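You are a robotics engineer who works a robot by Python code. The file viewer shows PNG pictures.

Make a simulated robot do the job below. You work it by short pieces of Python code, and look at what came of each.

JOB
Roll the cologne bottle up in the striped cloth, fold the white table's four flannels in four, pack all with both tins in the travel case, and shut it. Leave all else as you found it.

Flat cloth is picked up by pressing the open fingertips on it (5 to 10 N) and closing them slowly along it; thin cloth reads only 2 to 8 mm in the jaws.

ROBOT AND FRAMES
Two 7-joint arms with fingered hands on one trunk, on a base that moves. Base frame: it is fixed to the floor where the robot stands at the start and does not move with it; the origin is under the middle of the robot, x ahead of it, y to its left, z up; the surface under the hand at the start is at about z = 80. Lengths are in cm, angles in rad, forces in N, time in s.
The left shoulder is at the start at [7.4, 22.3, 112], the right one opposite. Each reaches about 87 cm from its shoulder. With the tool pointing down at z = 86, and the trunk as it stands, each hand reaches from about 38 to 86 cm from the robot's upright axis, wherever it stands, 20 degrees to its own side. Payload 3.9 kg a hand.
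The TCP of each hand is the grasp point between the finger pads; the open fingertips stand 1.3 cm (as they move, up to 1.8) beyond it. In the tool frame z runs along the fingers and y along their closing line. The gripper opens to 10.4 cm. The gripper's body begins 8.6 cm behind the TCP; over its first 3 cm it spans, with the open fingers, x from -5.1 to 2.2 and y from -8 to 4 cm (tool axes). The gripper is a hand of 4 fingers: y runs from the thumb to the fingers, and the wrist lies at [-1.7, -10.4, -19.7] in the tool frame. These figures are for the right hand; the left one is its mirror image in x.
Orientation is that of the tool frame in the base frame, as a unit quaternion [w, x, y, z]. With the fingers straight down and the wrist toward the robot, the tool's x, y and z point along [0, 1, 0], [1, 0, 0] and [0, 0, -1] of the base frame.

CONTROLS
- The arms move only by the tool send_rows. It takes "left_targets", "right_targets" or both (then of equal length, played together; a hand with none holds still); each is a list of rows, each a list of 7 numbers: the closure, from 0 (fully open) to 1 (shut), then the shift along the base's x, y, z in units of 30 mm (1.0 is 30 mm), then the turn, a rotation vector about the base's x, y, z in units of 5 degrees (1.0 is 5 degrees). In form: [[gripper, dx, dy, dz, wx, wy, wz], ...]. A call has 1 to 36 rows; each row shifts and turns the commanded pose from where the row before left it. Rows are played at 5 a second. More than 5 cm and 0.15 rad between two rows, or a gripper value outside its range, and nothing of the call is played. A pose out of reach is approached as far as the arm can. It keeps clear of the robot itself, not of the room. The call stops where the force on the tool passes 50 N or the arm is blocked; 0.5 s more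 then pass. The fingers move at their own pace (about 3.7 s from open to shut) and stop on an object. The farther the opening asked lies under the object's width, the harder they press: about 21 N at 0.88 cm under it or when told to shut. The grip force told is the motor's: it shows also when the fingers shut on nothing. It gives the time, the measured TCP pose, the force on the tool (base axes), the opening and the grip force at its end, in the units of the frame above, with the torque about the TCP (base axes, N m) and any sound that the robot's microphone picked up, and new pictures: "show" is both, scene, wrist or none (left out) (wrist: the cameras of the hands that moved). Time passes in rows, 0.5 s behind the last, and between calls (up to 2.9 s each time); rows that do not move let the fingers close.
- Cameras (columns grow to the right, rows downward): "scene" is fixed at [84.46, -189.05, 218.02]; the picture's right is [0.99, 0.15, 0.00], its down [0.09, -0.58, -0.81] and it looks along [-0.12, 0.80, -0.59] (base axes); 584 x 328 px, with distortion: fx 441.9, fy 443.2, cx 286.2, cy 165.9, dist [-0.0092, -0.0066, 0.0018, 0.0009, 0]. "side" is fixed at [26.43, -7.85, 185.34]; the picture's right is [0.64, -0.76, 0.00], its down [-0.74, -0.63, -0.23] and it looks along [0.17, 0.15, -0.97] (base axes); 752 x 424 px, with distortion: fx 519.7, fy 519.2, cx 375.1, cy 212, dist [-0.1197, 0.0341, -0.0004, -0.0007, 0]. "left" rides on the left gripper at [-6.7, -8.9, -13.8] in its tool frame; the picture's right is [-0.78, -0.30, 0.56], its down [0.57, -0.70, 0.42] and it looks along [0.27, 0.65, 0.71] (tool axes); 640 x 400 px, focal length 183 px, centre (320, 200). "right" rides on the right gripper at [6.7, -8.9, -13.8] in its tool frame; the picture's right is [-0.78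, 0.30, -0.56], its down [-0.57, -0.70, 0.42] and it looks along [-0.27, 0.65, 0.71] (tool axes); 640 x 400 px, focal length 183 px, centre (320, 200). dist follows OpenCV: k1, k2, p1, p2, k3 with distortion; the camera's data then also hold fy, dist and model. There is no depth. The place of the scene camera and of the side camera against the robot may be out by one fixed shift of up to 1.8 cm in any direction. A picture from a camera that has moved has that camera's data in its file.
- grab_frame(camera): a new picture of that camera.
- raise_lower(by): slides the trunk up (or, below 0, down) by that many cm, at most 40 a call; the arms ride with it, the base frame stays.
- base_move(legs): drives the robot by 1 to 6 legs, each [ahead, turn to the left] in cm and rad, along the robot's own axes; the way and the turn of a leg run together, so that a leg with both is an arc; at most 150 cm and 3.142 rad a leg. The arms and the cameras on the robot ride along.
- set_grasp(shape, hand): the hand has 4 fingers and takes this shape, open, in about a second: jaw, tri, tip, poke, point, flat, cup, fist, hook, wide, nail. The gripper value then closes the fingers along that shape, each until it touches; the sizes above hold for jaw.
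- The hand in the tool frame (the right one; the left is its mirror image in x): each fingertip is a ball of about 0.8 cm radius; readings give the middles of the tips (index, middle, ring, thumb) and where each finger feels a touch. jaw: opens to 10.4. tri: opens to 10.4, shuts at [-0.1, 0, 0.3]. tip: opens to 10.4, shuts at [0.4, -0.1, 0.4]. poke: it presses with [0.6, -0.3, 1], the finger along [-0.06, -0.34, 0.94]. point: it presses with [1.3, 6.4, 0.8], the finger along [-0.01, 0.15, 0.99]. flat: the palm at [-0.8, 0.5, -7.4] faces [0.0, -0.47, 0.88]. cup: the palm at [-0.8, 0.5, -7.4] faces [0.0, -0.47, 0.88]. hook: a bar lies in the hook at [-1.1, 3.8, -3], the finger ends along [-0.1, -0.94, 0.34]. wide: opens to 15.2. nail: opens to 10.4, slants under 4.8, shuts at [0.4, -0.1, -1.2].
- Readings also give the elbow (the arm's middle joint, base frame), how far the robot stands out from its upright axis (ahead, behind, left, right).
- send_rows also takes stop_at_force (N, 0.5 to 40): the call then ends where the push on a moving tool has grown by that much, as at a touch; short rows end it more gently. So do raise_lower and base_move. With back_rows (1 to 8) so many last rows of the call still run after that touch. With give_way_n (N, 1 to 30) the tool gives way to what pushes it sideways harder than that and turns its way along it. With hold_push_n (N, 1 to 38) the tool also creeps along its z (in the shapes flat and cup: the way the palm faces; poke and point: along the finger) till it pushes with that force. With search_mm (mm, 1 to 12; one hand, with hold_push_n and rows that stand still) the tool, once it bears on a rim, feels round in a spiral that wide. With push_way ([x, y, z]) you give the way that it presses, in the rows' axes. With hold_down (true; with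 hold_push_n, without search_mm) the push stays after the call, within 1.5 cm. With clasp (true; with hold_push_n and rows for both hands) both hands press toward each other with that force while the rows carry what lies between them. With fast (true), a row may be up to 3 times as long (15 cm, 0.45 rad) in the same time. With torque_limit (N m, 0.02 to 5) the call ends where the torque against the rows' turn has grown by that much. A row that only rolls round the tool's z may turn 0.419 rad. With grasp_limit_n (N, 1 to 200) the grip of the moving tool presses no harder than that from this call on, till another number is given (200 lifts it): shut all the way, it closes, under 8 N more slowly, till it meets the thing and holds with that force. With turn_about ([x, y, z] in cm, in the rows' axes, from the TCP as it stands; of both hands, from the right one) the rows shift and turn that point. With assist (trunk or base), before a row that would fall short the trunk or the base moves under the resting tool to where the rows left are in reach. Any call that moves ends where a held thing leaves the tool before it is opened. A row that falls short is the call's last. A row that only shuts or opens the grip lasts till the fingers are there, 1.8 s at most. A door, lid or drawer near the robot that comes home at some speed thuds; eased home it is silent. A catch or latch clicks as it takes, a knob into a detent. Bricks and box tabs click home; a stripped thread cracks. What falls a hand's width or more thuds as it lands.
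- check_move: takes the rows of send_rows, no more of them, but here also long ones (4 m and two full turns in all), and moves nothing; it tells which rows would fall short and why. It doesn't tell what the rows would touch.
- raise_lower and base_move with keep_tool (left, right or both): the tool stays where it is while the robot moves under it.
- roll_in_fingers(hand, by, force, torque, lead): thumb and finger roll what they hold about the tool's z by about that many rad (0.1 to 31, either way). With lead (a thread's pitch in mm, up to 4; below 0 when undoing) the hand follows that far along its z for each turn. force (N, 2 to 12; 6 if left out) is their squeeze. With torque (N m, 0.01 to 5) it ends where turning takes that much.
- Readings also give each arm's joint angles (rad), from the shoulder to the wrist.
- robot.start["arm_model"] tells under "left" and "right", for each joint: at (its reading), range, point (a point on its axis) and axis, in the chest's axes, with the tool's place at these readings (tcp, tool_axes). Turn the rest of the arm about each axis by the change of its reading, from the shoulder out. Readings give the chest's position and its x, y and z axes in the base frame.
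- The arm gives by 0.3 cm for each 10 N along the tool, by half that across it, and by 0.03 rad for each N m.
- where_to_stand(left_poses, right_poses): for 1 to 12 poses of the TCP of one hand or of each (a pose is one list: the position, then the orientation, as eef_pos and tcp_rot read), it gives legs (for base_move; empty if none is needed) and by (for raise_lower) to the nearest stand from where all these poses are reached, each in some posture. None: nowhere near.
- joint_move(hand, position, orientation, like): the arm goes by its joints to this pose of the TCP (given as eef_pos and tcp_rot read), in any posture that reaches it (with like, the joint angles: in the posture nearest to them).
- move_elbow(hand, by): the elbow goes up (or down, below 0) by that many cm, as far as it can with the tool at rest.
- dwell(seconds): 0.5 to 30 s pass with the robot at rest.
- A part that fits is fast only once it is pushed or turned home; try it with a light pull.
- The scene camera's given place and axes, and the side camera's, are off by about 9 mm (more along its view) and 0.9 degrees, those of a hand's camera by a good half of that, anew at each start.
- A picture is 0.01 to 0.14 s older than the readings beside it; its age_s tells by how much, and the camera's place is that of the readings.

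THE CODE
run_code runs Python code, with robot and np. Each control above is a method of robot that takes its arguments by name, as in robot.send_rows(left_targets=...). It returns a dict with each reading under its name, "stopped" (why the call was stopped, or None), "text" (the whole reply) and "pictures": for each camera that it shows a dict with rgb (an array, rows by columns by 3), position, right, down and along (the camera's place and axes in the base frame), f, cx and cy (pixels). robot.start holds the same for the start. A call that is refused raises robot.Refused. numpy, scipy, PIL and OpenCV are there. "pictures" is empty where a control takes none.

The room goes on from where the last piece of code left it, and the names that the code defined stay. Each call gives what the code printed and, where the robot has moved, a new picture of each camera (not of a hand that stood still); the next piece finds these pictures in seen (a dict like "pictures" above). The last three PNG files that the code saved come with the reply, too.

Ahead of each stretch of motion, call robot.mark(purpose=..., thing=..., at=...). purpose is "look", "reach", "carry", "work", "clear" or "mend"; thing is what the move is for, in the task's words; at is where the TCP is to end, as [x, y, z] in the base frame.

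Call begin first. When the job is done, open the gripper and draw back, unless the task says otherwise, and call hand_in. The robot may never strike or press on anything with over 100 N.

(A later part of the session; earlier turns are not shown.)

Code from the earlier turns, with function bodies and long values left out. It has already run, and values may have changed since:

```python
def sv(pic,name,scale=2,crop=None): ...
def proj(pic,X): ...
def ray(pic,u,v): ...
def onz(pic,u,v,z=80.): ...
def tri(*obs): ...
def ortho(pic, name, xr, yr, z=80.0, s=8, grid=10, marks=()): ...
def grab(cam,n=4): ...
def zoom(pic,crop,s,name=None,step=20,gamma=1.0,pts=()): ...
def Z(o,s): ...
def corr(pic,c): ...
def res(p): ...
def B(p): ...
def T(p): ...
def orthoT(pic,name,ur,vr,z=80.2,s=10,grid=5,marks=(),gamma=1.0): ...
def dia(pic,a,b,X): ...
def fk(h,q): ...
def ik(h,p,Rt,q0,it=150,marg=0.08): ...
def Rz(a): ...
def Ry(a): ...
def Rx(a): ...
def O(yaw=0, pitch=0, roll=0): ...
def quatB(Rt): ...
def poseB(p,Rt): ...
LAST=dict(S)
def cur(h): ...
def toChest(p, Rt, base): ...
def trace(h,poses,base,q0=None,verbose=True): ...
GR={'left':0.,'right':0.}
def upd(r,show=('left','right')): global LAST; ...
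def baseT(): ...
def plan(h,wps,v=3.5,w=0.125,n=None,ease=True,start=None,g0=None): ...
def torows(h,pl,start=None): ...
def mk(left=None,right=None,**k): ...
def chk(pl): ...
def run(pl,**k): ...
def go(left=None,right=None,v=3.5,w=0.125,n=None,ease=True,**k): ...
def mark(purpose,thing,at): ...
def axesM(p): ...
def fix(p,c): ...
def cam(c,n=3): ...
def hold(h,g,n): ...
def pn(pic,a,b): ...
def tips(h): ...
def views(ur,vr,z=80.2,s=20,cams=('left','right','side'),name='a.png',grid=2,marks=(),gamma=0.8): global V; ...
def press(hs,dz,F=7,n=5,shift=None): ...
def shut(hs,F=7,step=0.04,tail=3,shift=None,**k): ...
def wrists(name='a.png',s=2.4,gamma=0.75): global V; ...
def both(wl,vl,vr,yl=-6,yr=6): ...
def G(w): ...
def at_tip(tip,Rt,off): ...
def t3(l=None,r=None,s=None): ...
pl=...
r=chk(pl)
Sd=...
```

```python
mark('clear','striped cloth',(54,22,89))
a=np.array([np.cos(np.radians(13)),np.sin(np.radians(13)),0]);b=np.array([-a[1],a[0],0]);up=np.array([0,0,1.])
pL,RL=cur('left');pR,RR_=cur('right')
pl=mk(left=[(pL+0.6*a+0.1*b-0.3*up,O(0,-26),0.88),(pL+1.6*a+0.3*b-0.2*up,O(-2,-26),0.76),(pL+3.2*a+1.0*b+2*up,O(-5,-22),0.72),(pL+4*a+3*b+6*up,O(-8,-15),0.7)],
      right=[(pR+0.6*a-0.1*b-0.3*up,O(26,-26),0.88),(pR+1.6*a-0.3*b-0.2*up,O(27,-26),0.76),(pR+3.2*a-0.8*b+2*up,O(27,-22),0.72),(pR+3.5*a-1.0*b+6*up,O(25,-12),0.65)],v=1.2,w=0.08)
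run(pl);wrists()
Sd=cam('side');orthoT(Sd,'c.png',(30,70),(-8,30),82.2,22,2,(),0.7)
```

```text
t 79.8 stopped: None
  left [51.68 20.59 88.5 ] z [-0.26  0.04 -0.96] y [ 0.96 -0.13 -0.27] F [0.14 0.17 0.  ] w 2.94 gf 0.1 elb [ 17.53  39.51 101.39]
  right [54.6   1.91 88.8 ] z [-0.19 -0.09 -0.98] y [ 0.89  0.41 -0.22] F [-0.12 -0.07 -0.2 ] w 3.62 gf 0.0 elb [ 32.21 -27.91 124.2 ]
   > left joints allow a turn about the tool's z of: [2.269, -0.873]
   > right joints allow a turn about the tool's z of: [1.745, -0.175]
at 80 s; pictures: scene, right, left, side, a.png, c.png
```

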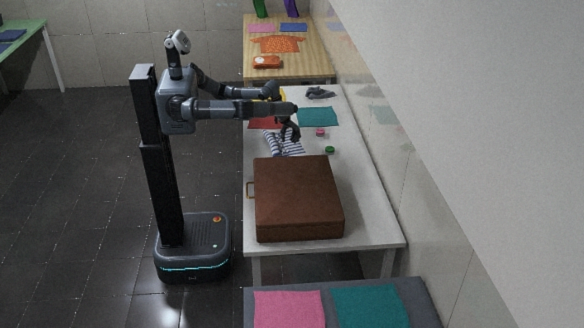

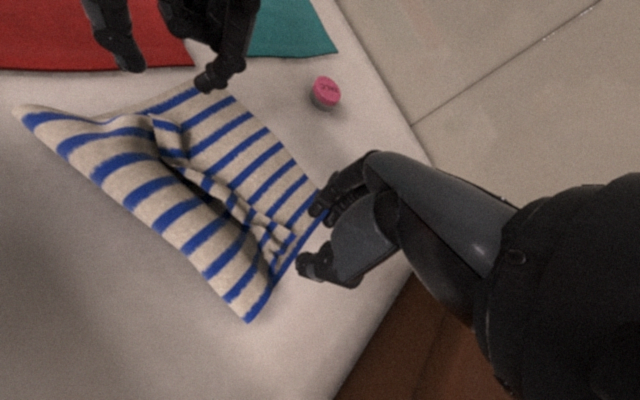

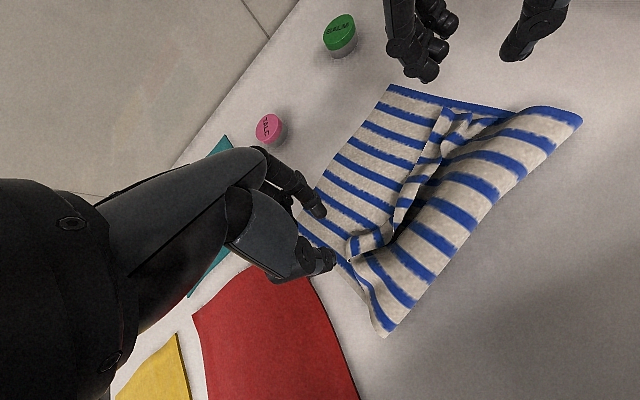

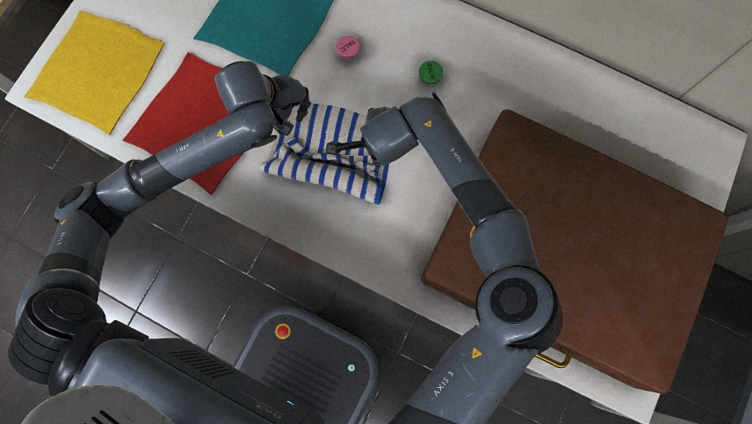

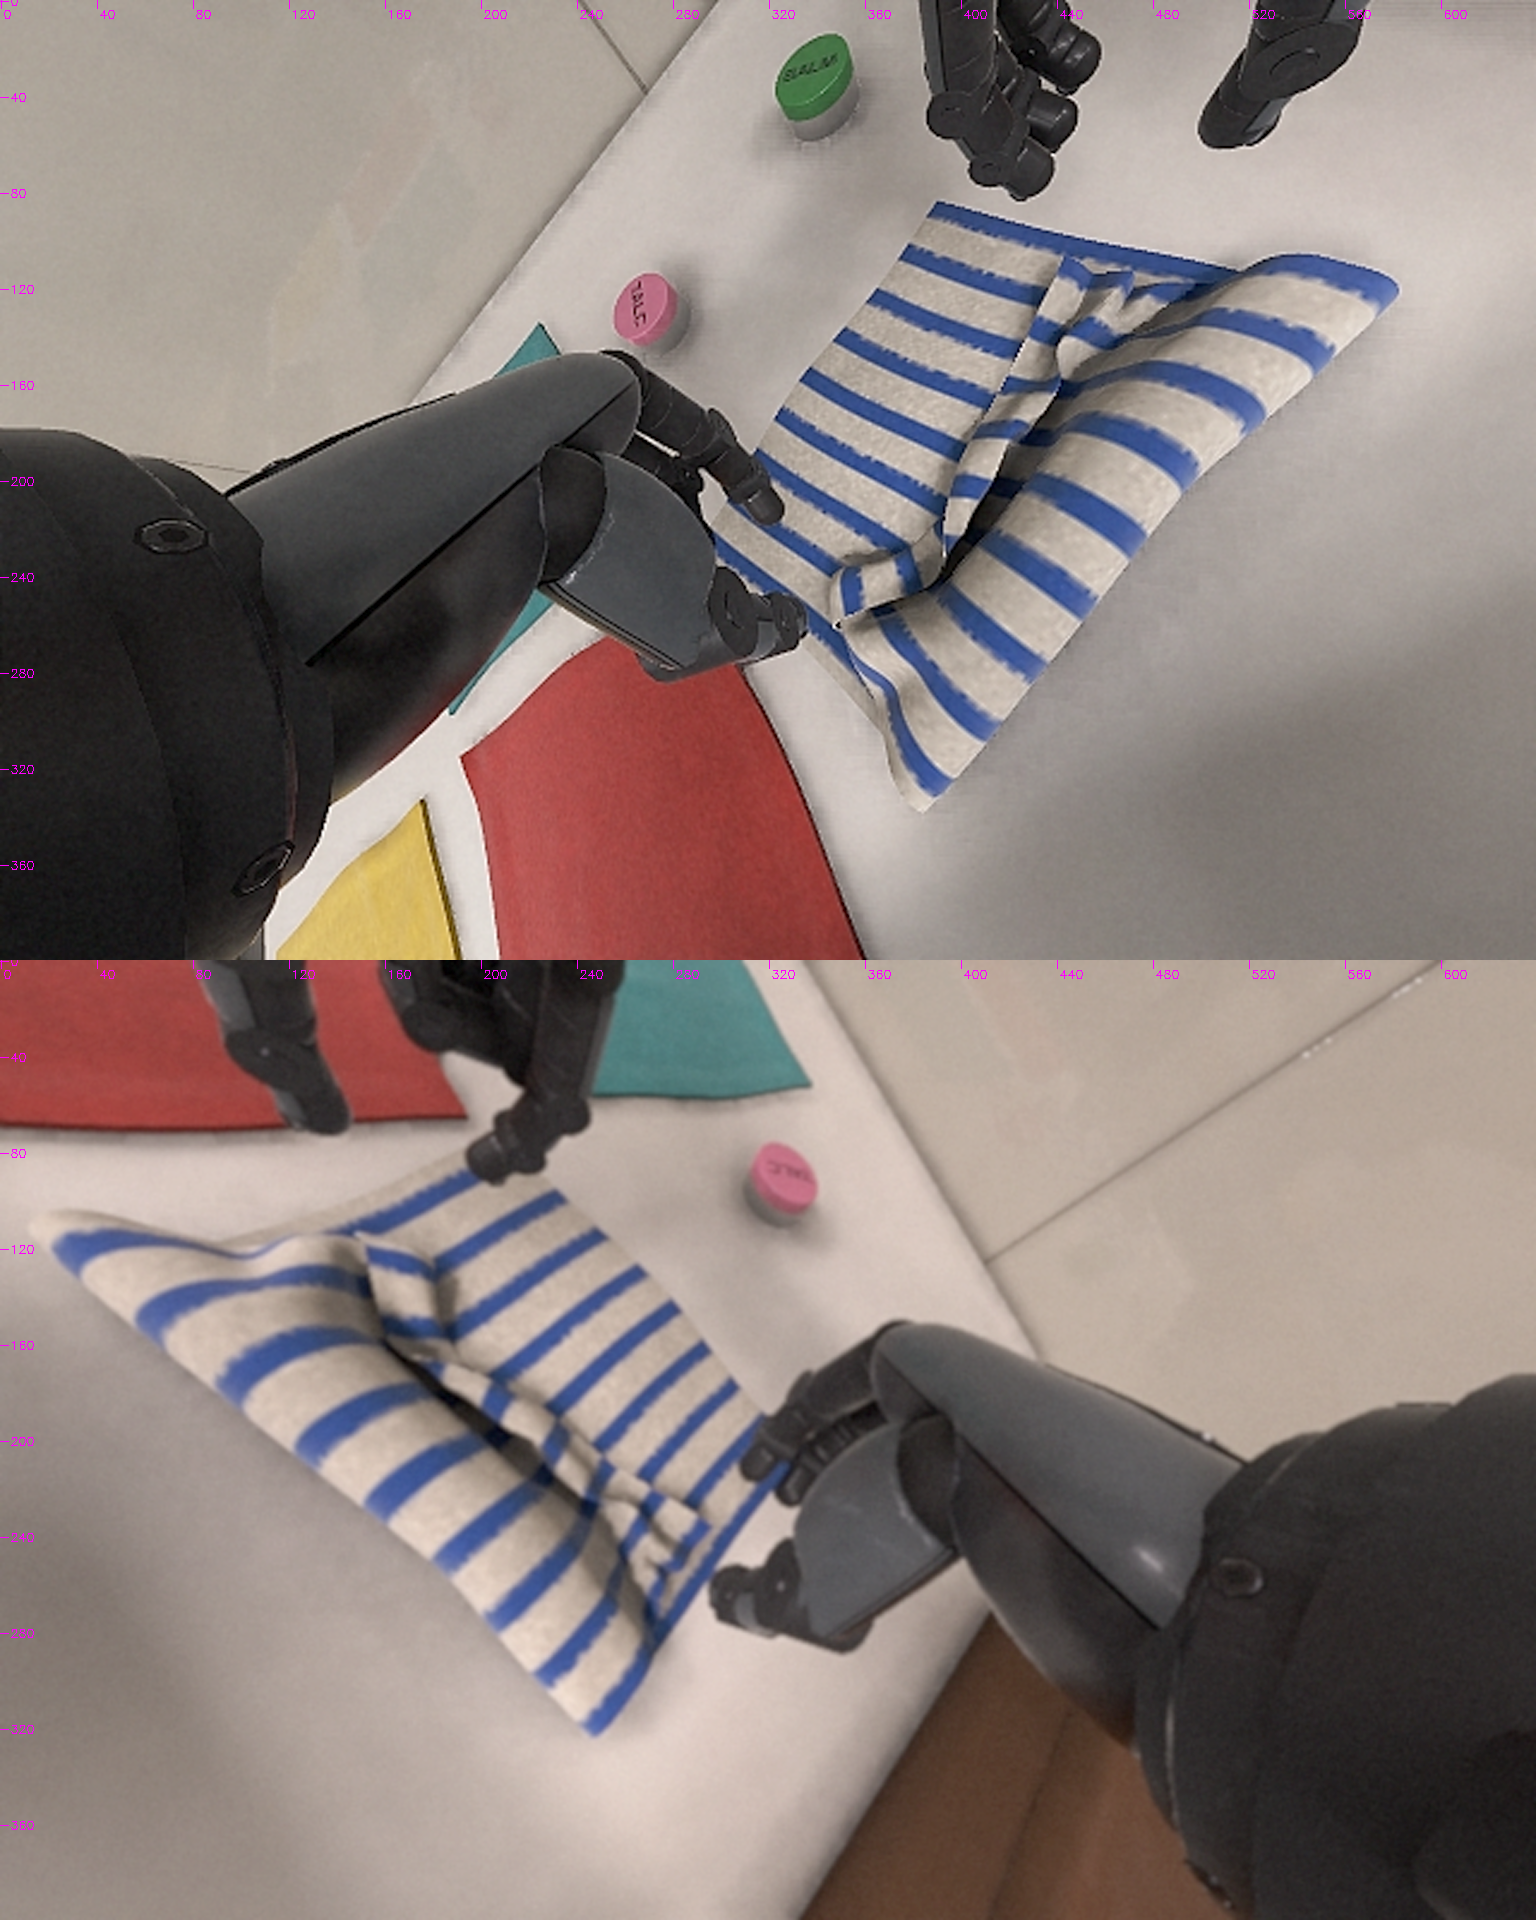

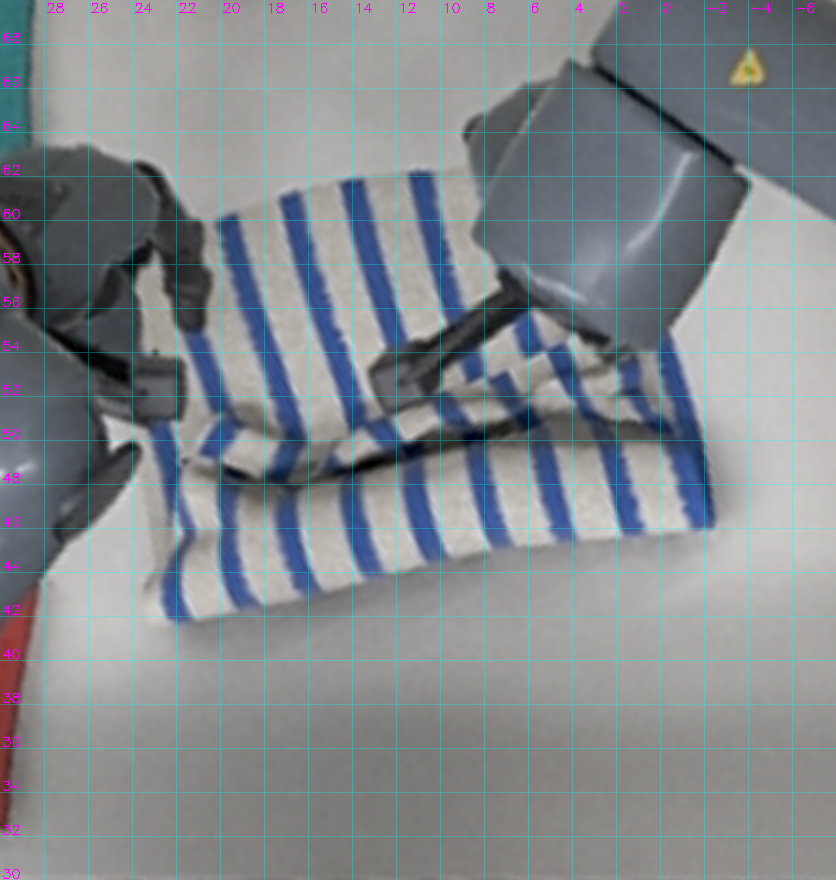

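```python
Rf=O(13,34)
pl=mk(left=[((51,33,94),O(-20,0),0.6)],right=[((50,5,92),O(20,8),0.4),((42,11,89),O(14,30),0.0)])
r=chk(pl)
if 'every row' in r['text']:
    mark('reach','striped cloth',(40.4,12.1,78.6))
    run(pl)
    upd(robot.set_grasp(shape='flat',hand='right'),('right',));GR['right']=0
    pl=mk(right=[((40.4,12.1,80.3),Rf,0)],v=2.5)
    r=chk(pl)
    if 'every row' in r['text']:
        run(pl);print(tips('right'));wrists()
        Sd=cam('side');orthoT(Sd,'c.png',(30,70),(-8,30),85,22,2,(),0.7)
        Sc=cam('scene',6);zoom(Sc,(215,105,335,175),10,'b.png')
```

```text
14 rows: every row is in reach
left fingertips at the last pose, as now bent (base frame): [[44.0, 42.7, 93.6], [41.8, 45.0, 98.6], [41.6, 47.0, 99.4], [39.6, 44.2, 93.7]]
right fingertips at the last pose, as now bent (base frame): [[40.0, 22.3, 90.0], [40.9, 20.6, 90.0], [41.7, 18.6, 90.3], [36.3, 19.4, 87.4]]
t 83.0 stopped: None
  left [51.01 32.97 93.99] z [ 0.  0. -1.] y [ 0.94 -0.34  0.  ] F [0.14 0.17 0.4 ] w 3.94 gf 0.1 elb [  8.95  46.06 103.71]
  right [41.95 11.05 89.05] z [ 0.48  0.13 -0.87] y [0.84 0.21 0.5 ] F [-0.46  0.21 -0.1 ] w 10.3 gf 0.0 elb [ 33.06 -19.49 123.91]
   > left joints allow a turn about the tool's z of: [3.316, -1.396]
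   > right joints allow a turn about the tool's z of: [5.411, -0.349]
t 83.9 stopped: None
  right [41.95 11.07 89.07] z [ 0.48  0.13 -0.87] y [0.84 0.21 0.5 ] F [-0.36 -0.22  0.3 ] w 9.6 gf 0.0 elb [ 33.06 -19.49 123.91]
5 rows: every row is in reach
right fingertips at the last pose, as now bent (base frame): [[41.6, 25.4, 87.2], [43.7, 23.4, 87.0], [44.1, 20.6, 86.8], [35.9, 26.3, 86.9]]
t 85.4 stopped: None
  right [40.35 12.05 80.22] z [ 0.55  0.12 -0.83] y [0.8  0.19 0.56] F [-0.76  0.28  0.1 ] w 9.6 gf 0.1 elb [ 30.89 -10.14 119.89]
   > right joints allow a turn about the tool's z of: [5.411, -0.175]
[[46.44 15.27 87.59]
 [48.03 12.72 87.71]
 [47.68  9.89 87.65]
 [41.37 16.59 87.18]]
at 85 s; pictures: scene, right, left, side, a.png, c.png, b.png
```

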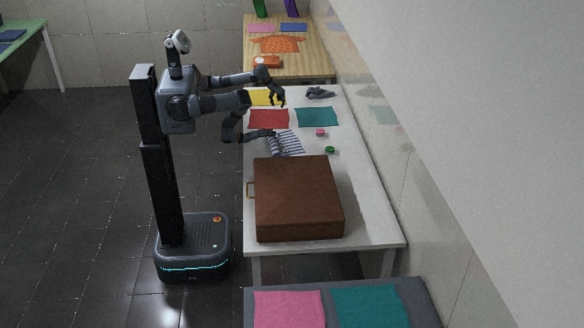

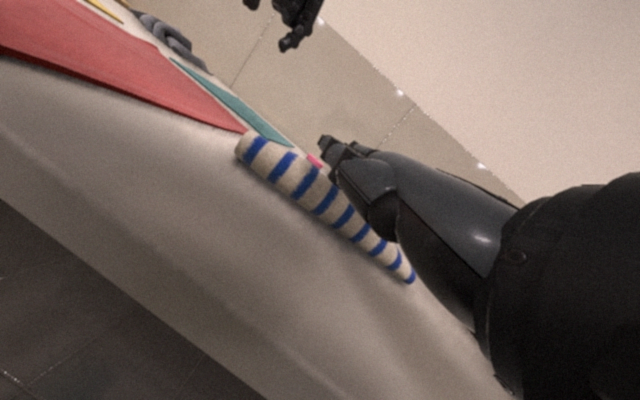

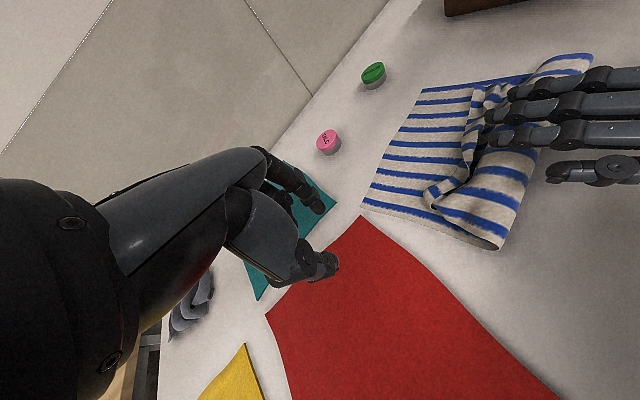

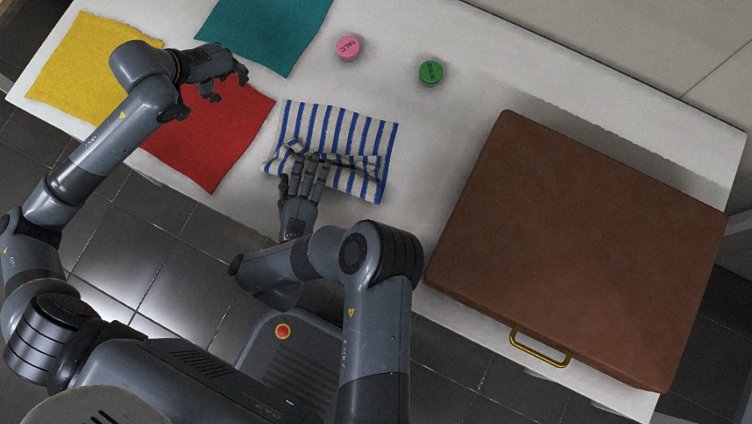

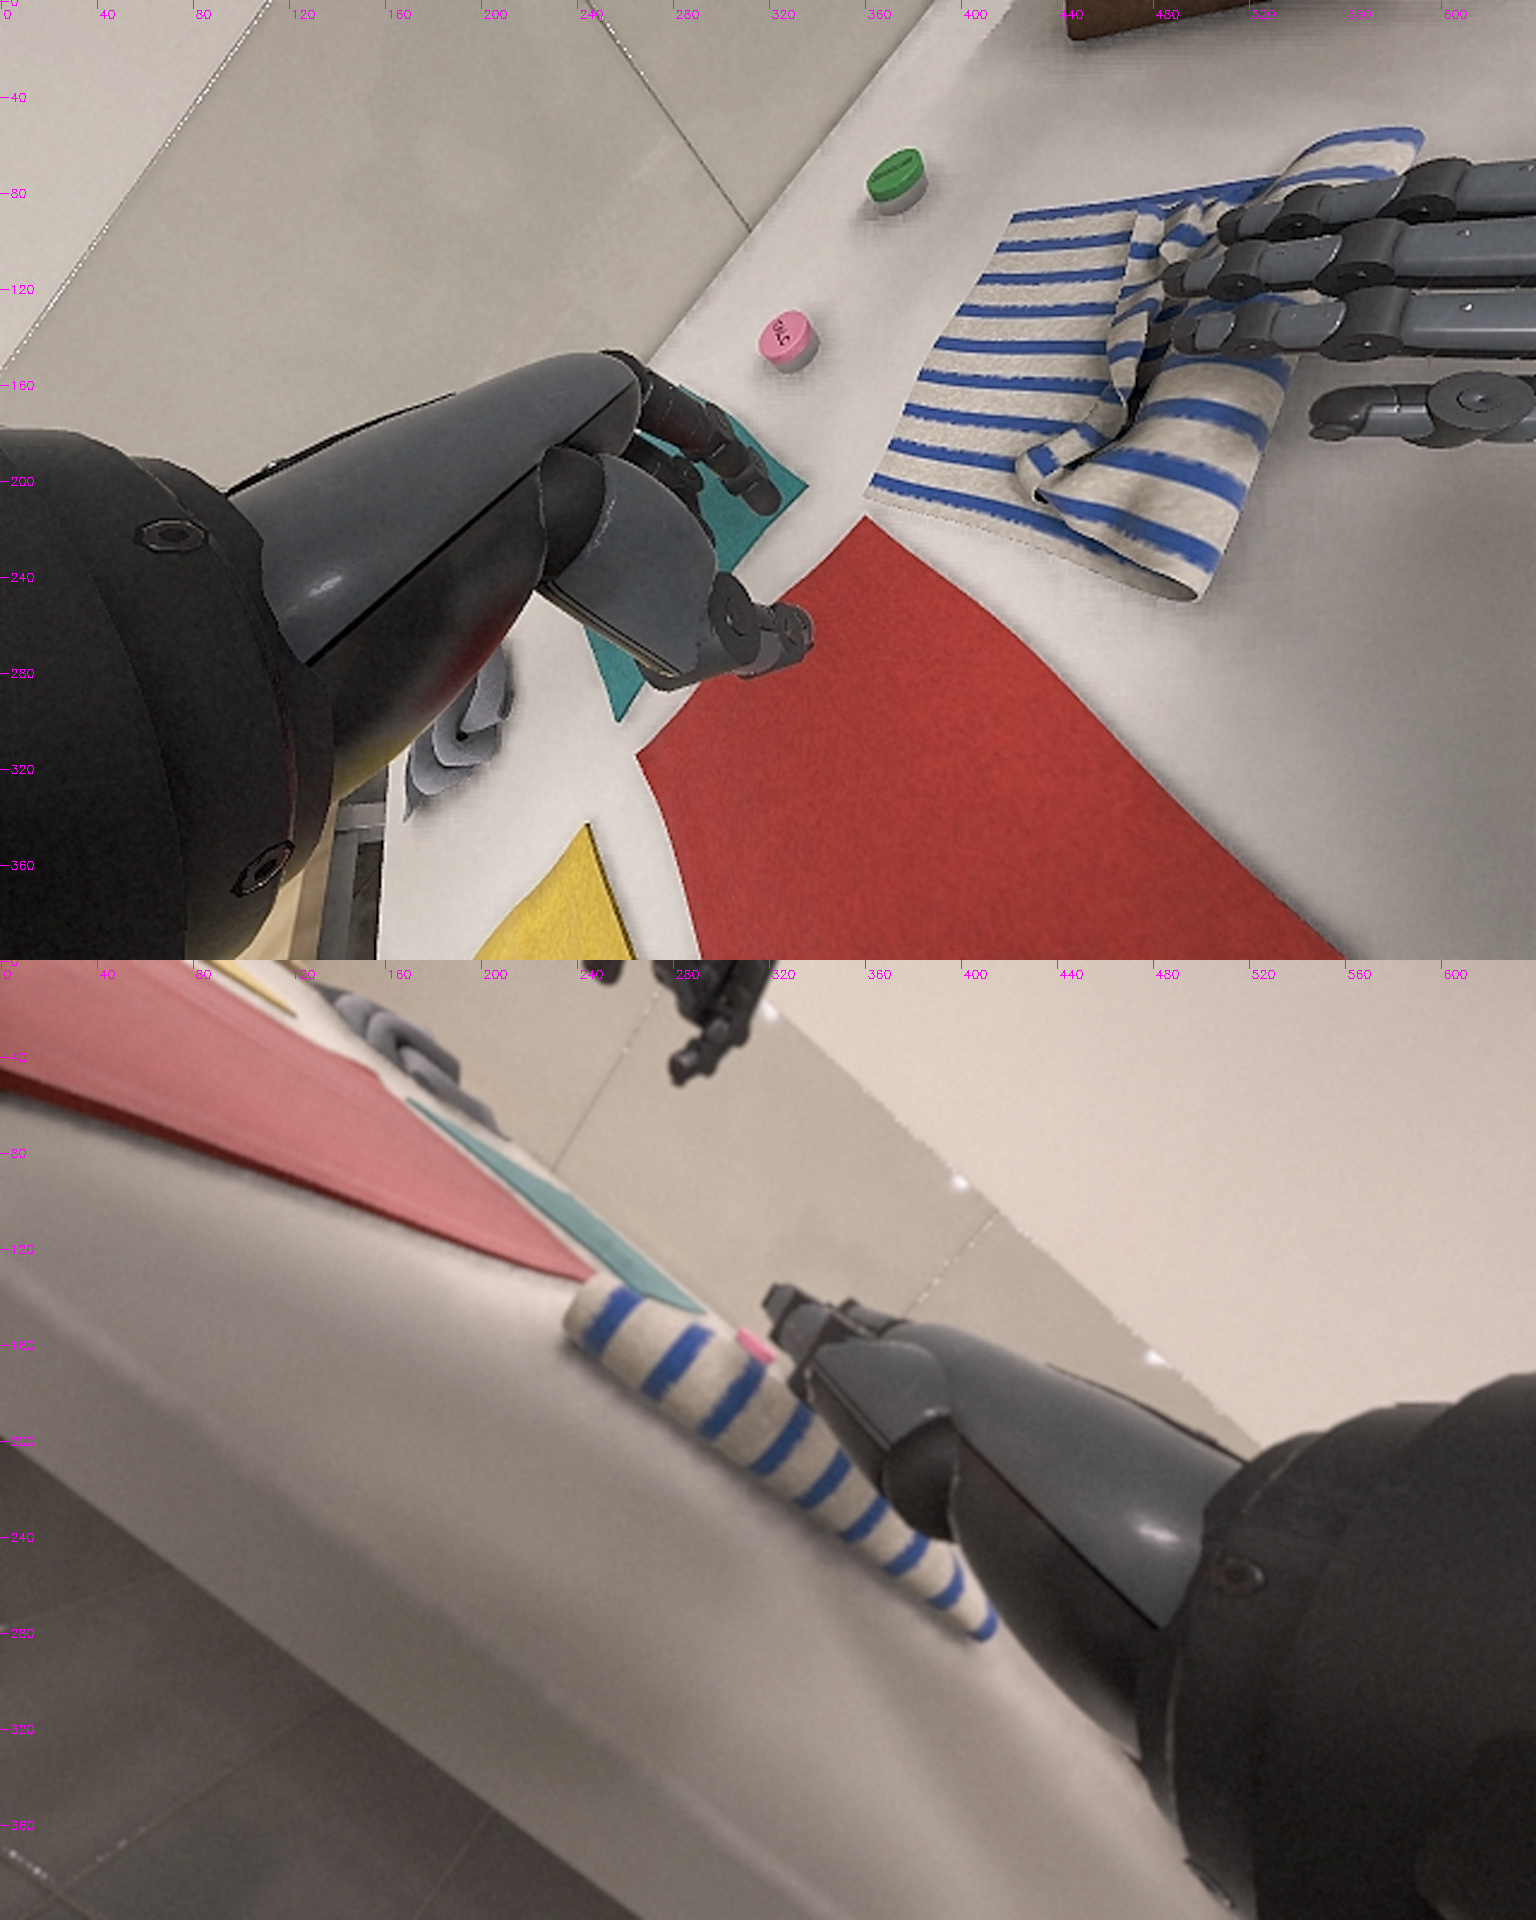

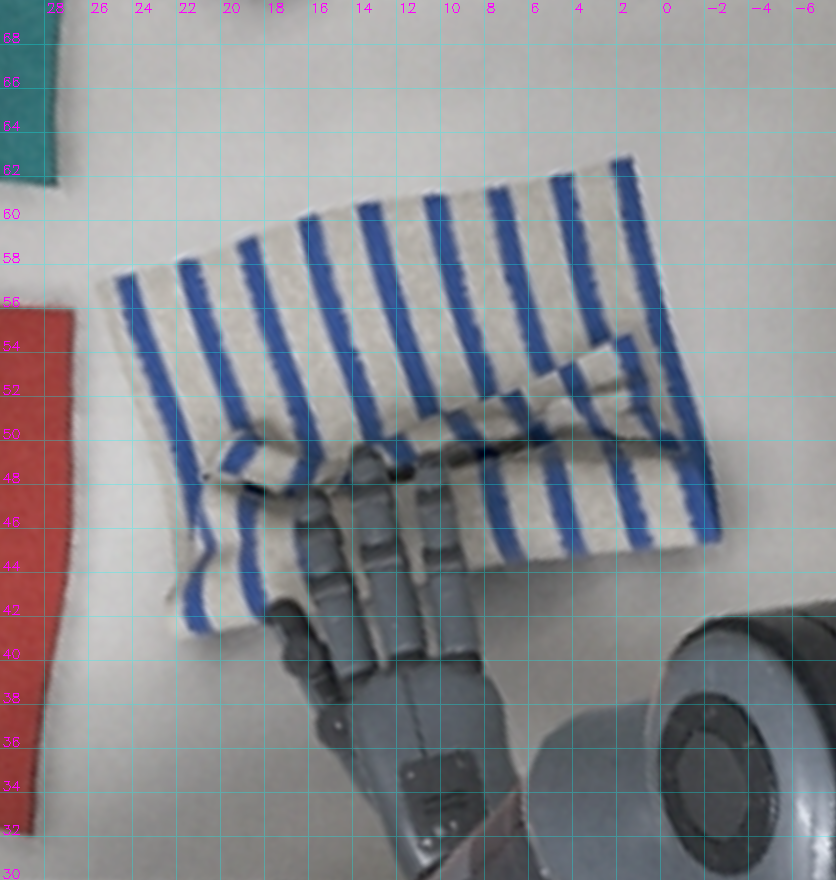

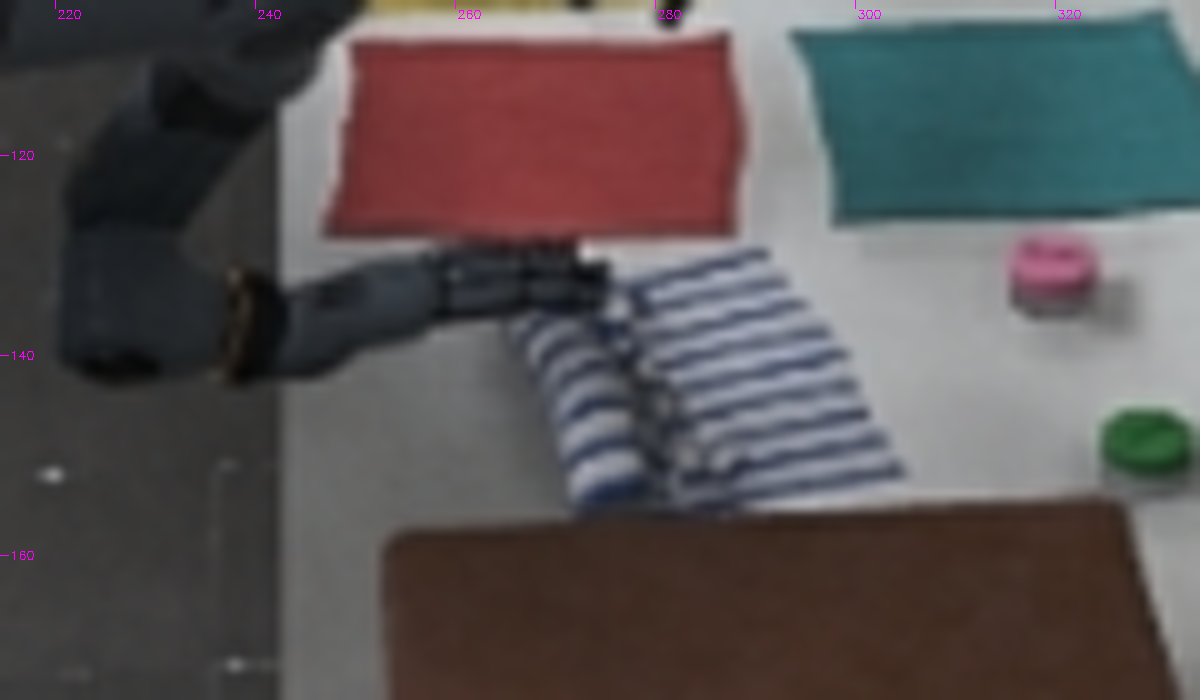

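```python
mark('work','striped cloth',(56,15,78))
p,Rt=cur('right');q=p+0.5*a-0.7*b
pl={'right':[((p+q)/2-1.0*up,Rt,0),(q-1.9*up,Rt,0)]+[(q-1.9*up,Rt,0)]*4}
run(pl,hold_push_n=4,push_way=[0,0,-1])
print(LAST.get('right_touch'))
p,Rt=cur('right')
run({'right':[(p+a*0.8*i,Rt,0) for i in range(1,11)]},hold_push_n=4,push_way=[0,0,-1])
L=cam('left');zoom(L,(300,0,640,300),4.5,'a.png',20,0.75)
Sd=cam('side');orthoT(Sd,'c.png',(30,70),(-8,30),82.3,22,2,(),0.7)
```

```text
t 86.9 stopped: None
  right [41.01 11.49 77.59] z [ 0.55  0.12 -0.83] y [0.8  0.19 0.56] F [-0.29  0.07  0.6 ] w 0.0 gf 0.1 elb [ 30.5   -9.64 118.11]
   > left_mean force: [-0.18, 0.16, 0.17]
   > right_mean force: [-0.25, 0.17, -0.08]
   > right joints allow a turn about the tool's z of: [5.585, -0.175]
None
t 89.4 stopped: None
  right [48.83 13.31 77.32] z [ 0.55  0.13 -0.82] y [0.8  0.19 0.57] F [-1.77  0.32  4.2 ] w 0.0 gf 0.0 elb [ 30.47  -9.72 117.79]
   > right joints allow a turn about the tool's z of: [5.585, -0.175]
at 90 s; pictures: scene, right, side, a.png, c.png
```

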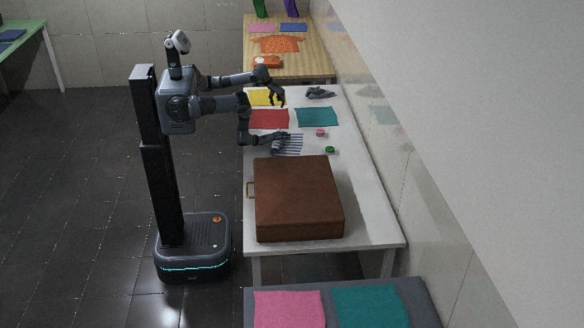

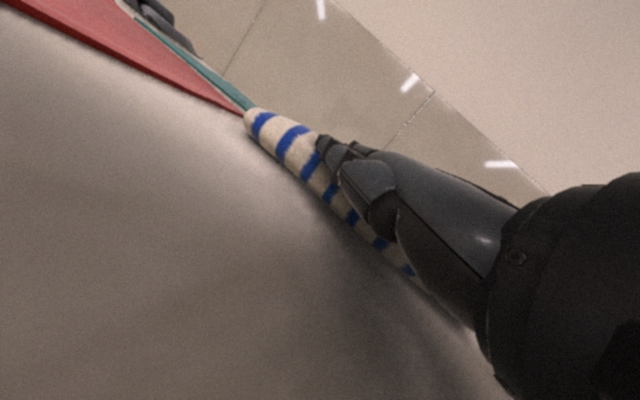

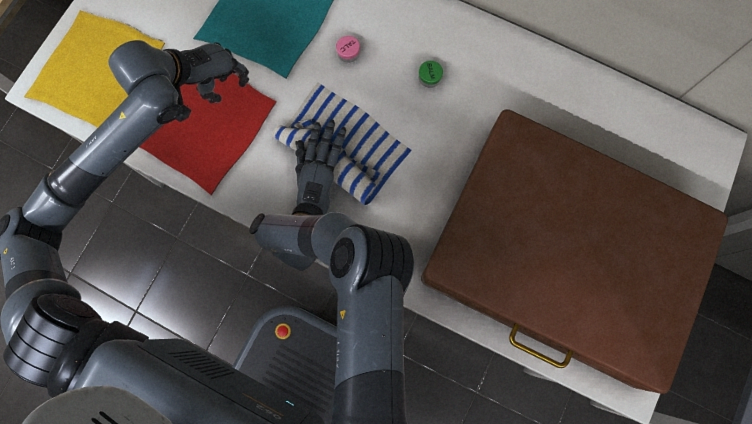

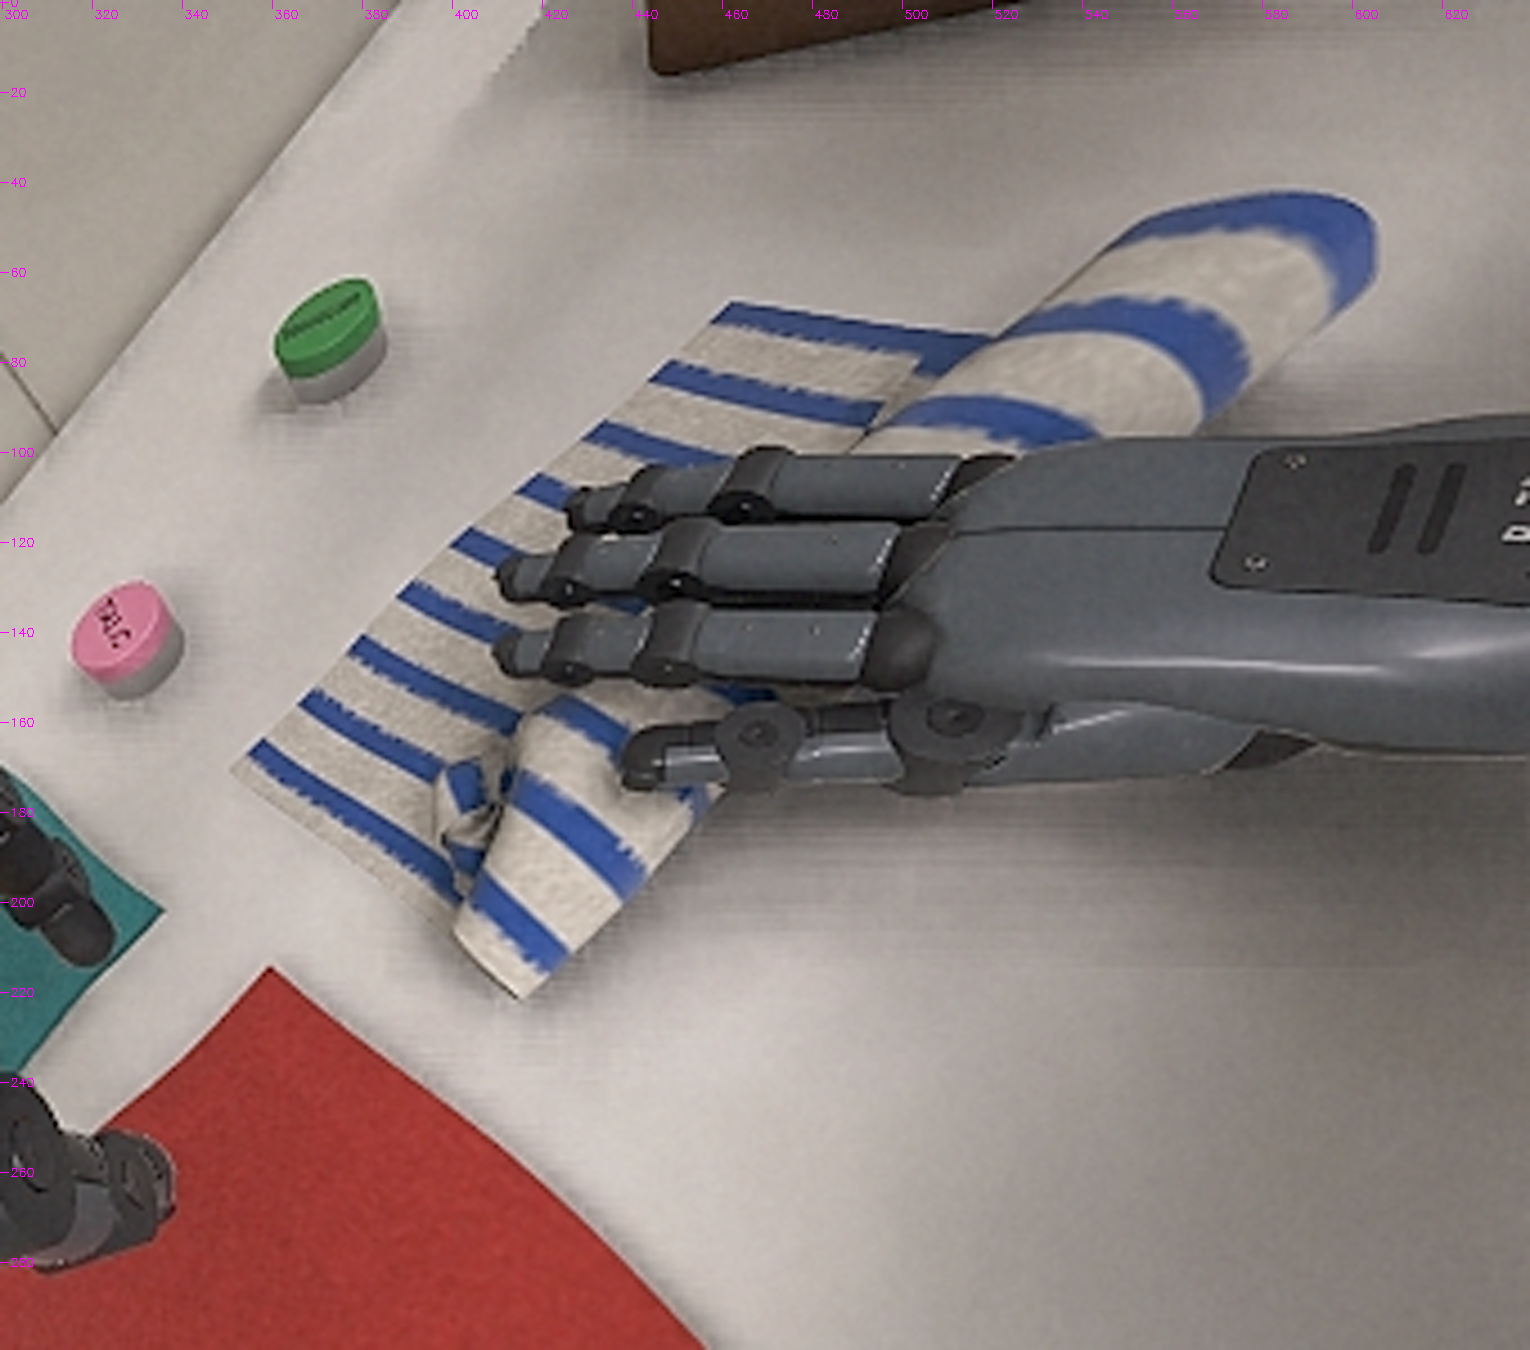

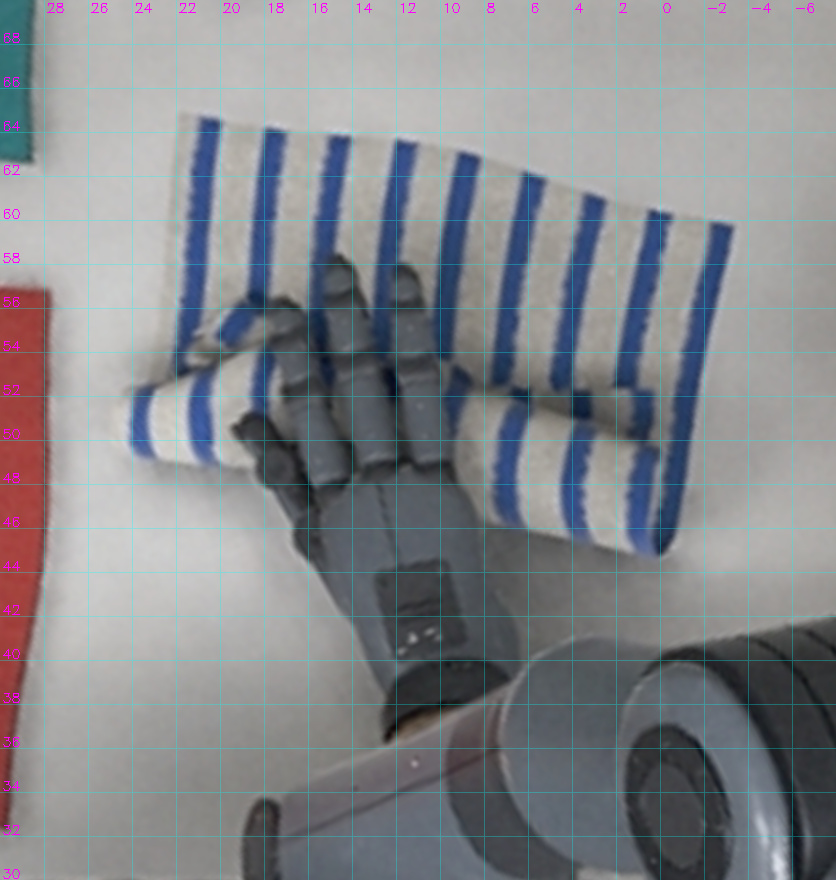

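```python
def dirs(deg):
    a=np.array([np.cos(np.radians(deg)),np.sin(np.radians(deg)),0]);return a,np.array([-a[1],a[0],0])
a,b=dirs(-11);Rf=O(-11,34,15);ring=(-3.75,9.24,-1.82)
c=np.array([50.2,12.6,85.1])
p,Rt=cur('right')
q=at_tip(c+0.7*a+0.8*up,Rf,ring)
pl=mk(right=[(p+[-1.2,-0.2,1.6],O(10,34,3),0),(q+0.6*up,Rf,0),(q,Rf,0)],v=2,w=0.1)
r=chk(pl)
if 'every row' in r['text']:
    mark('mend','striped cloth',q)
    run(pl);print(tips('right'))
    L=cam('left');zoom(L,(300,0,640,300),4.5,'a.png',20,0.75)
    Sd=cam('side');orthoT(Sd,'c.png',(30,70),(-8,30),82.3,22,2,tips('right'),0.7)
```

```text
8 rows: every row is in reach
right fingertips at the last pose, as now bent (base frame): [[46.4, 28.9, 87.6], [47.6, 26.3, 87.1], [46.8, 23.6, 86.3], [41.8, 31.3, 88.0]]
t 92.2 stopped: None
  right [45.41 19.04 80.25] z [ 0.58  0.1  -0.81] y [ 0.79 -0.3   0.53] F [-0.22 -0.05  0.1 ] w 0.0 gf 0.0 elb [ 28.05  -7.81 112.31]
   > right joints allow a turn about the tool's z of: [0.349, -0.698]
[[51.81 17.54 87.68]
 [52.47 14.58 87.13]
 [50.92 12.25 86.34]
 [47.85 20.72 88.06]]
at 92 s; pictures: scene, right, side, a.png, c.png
```

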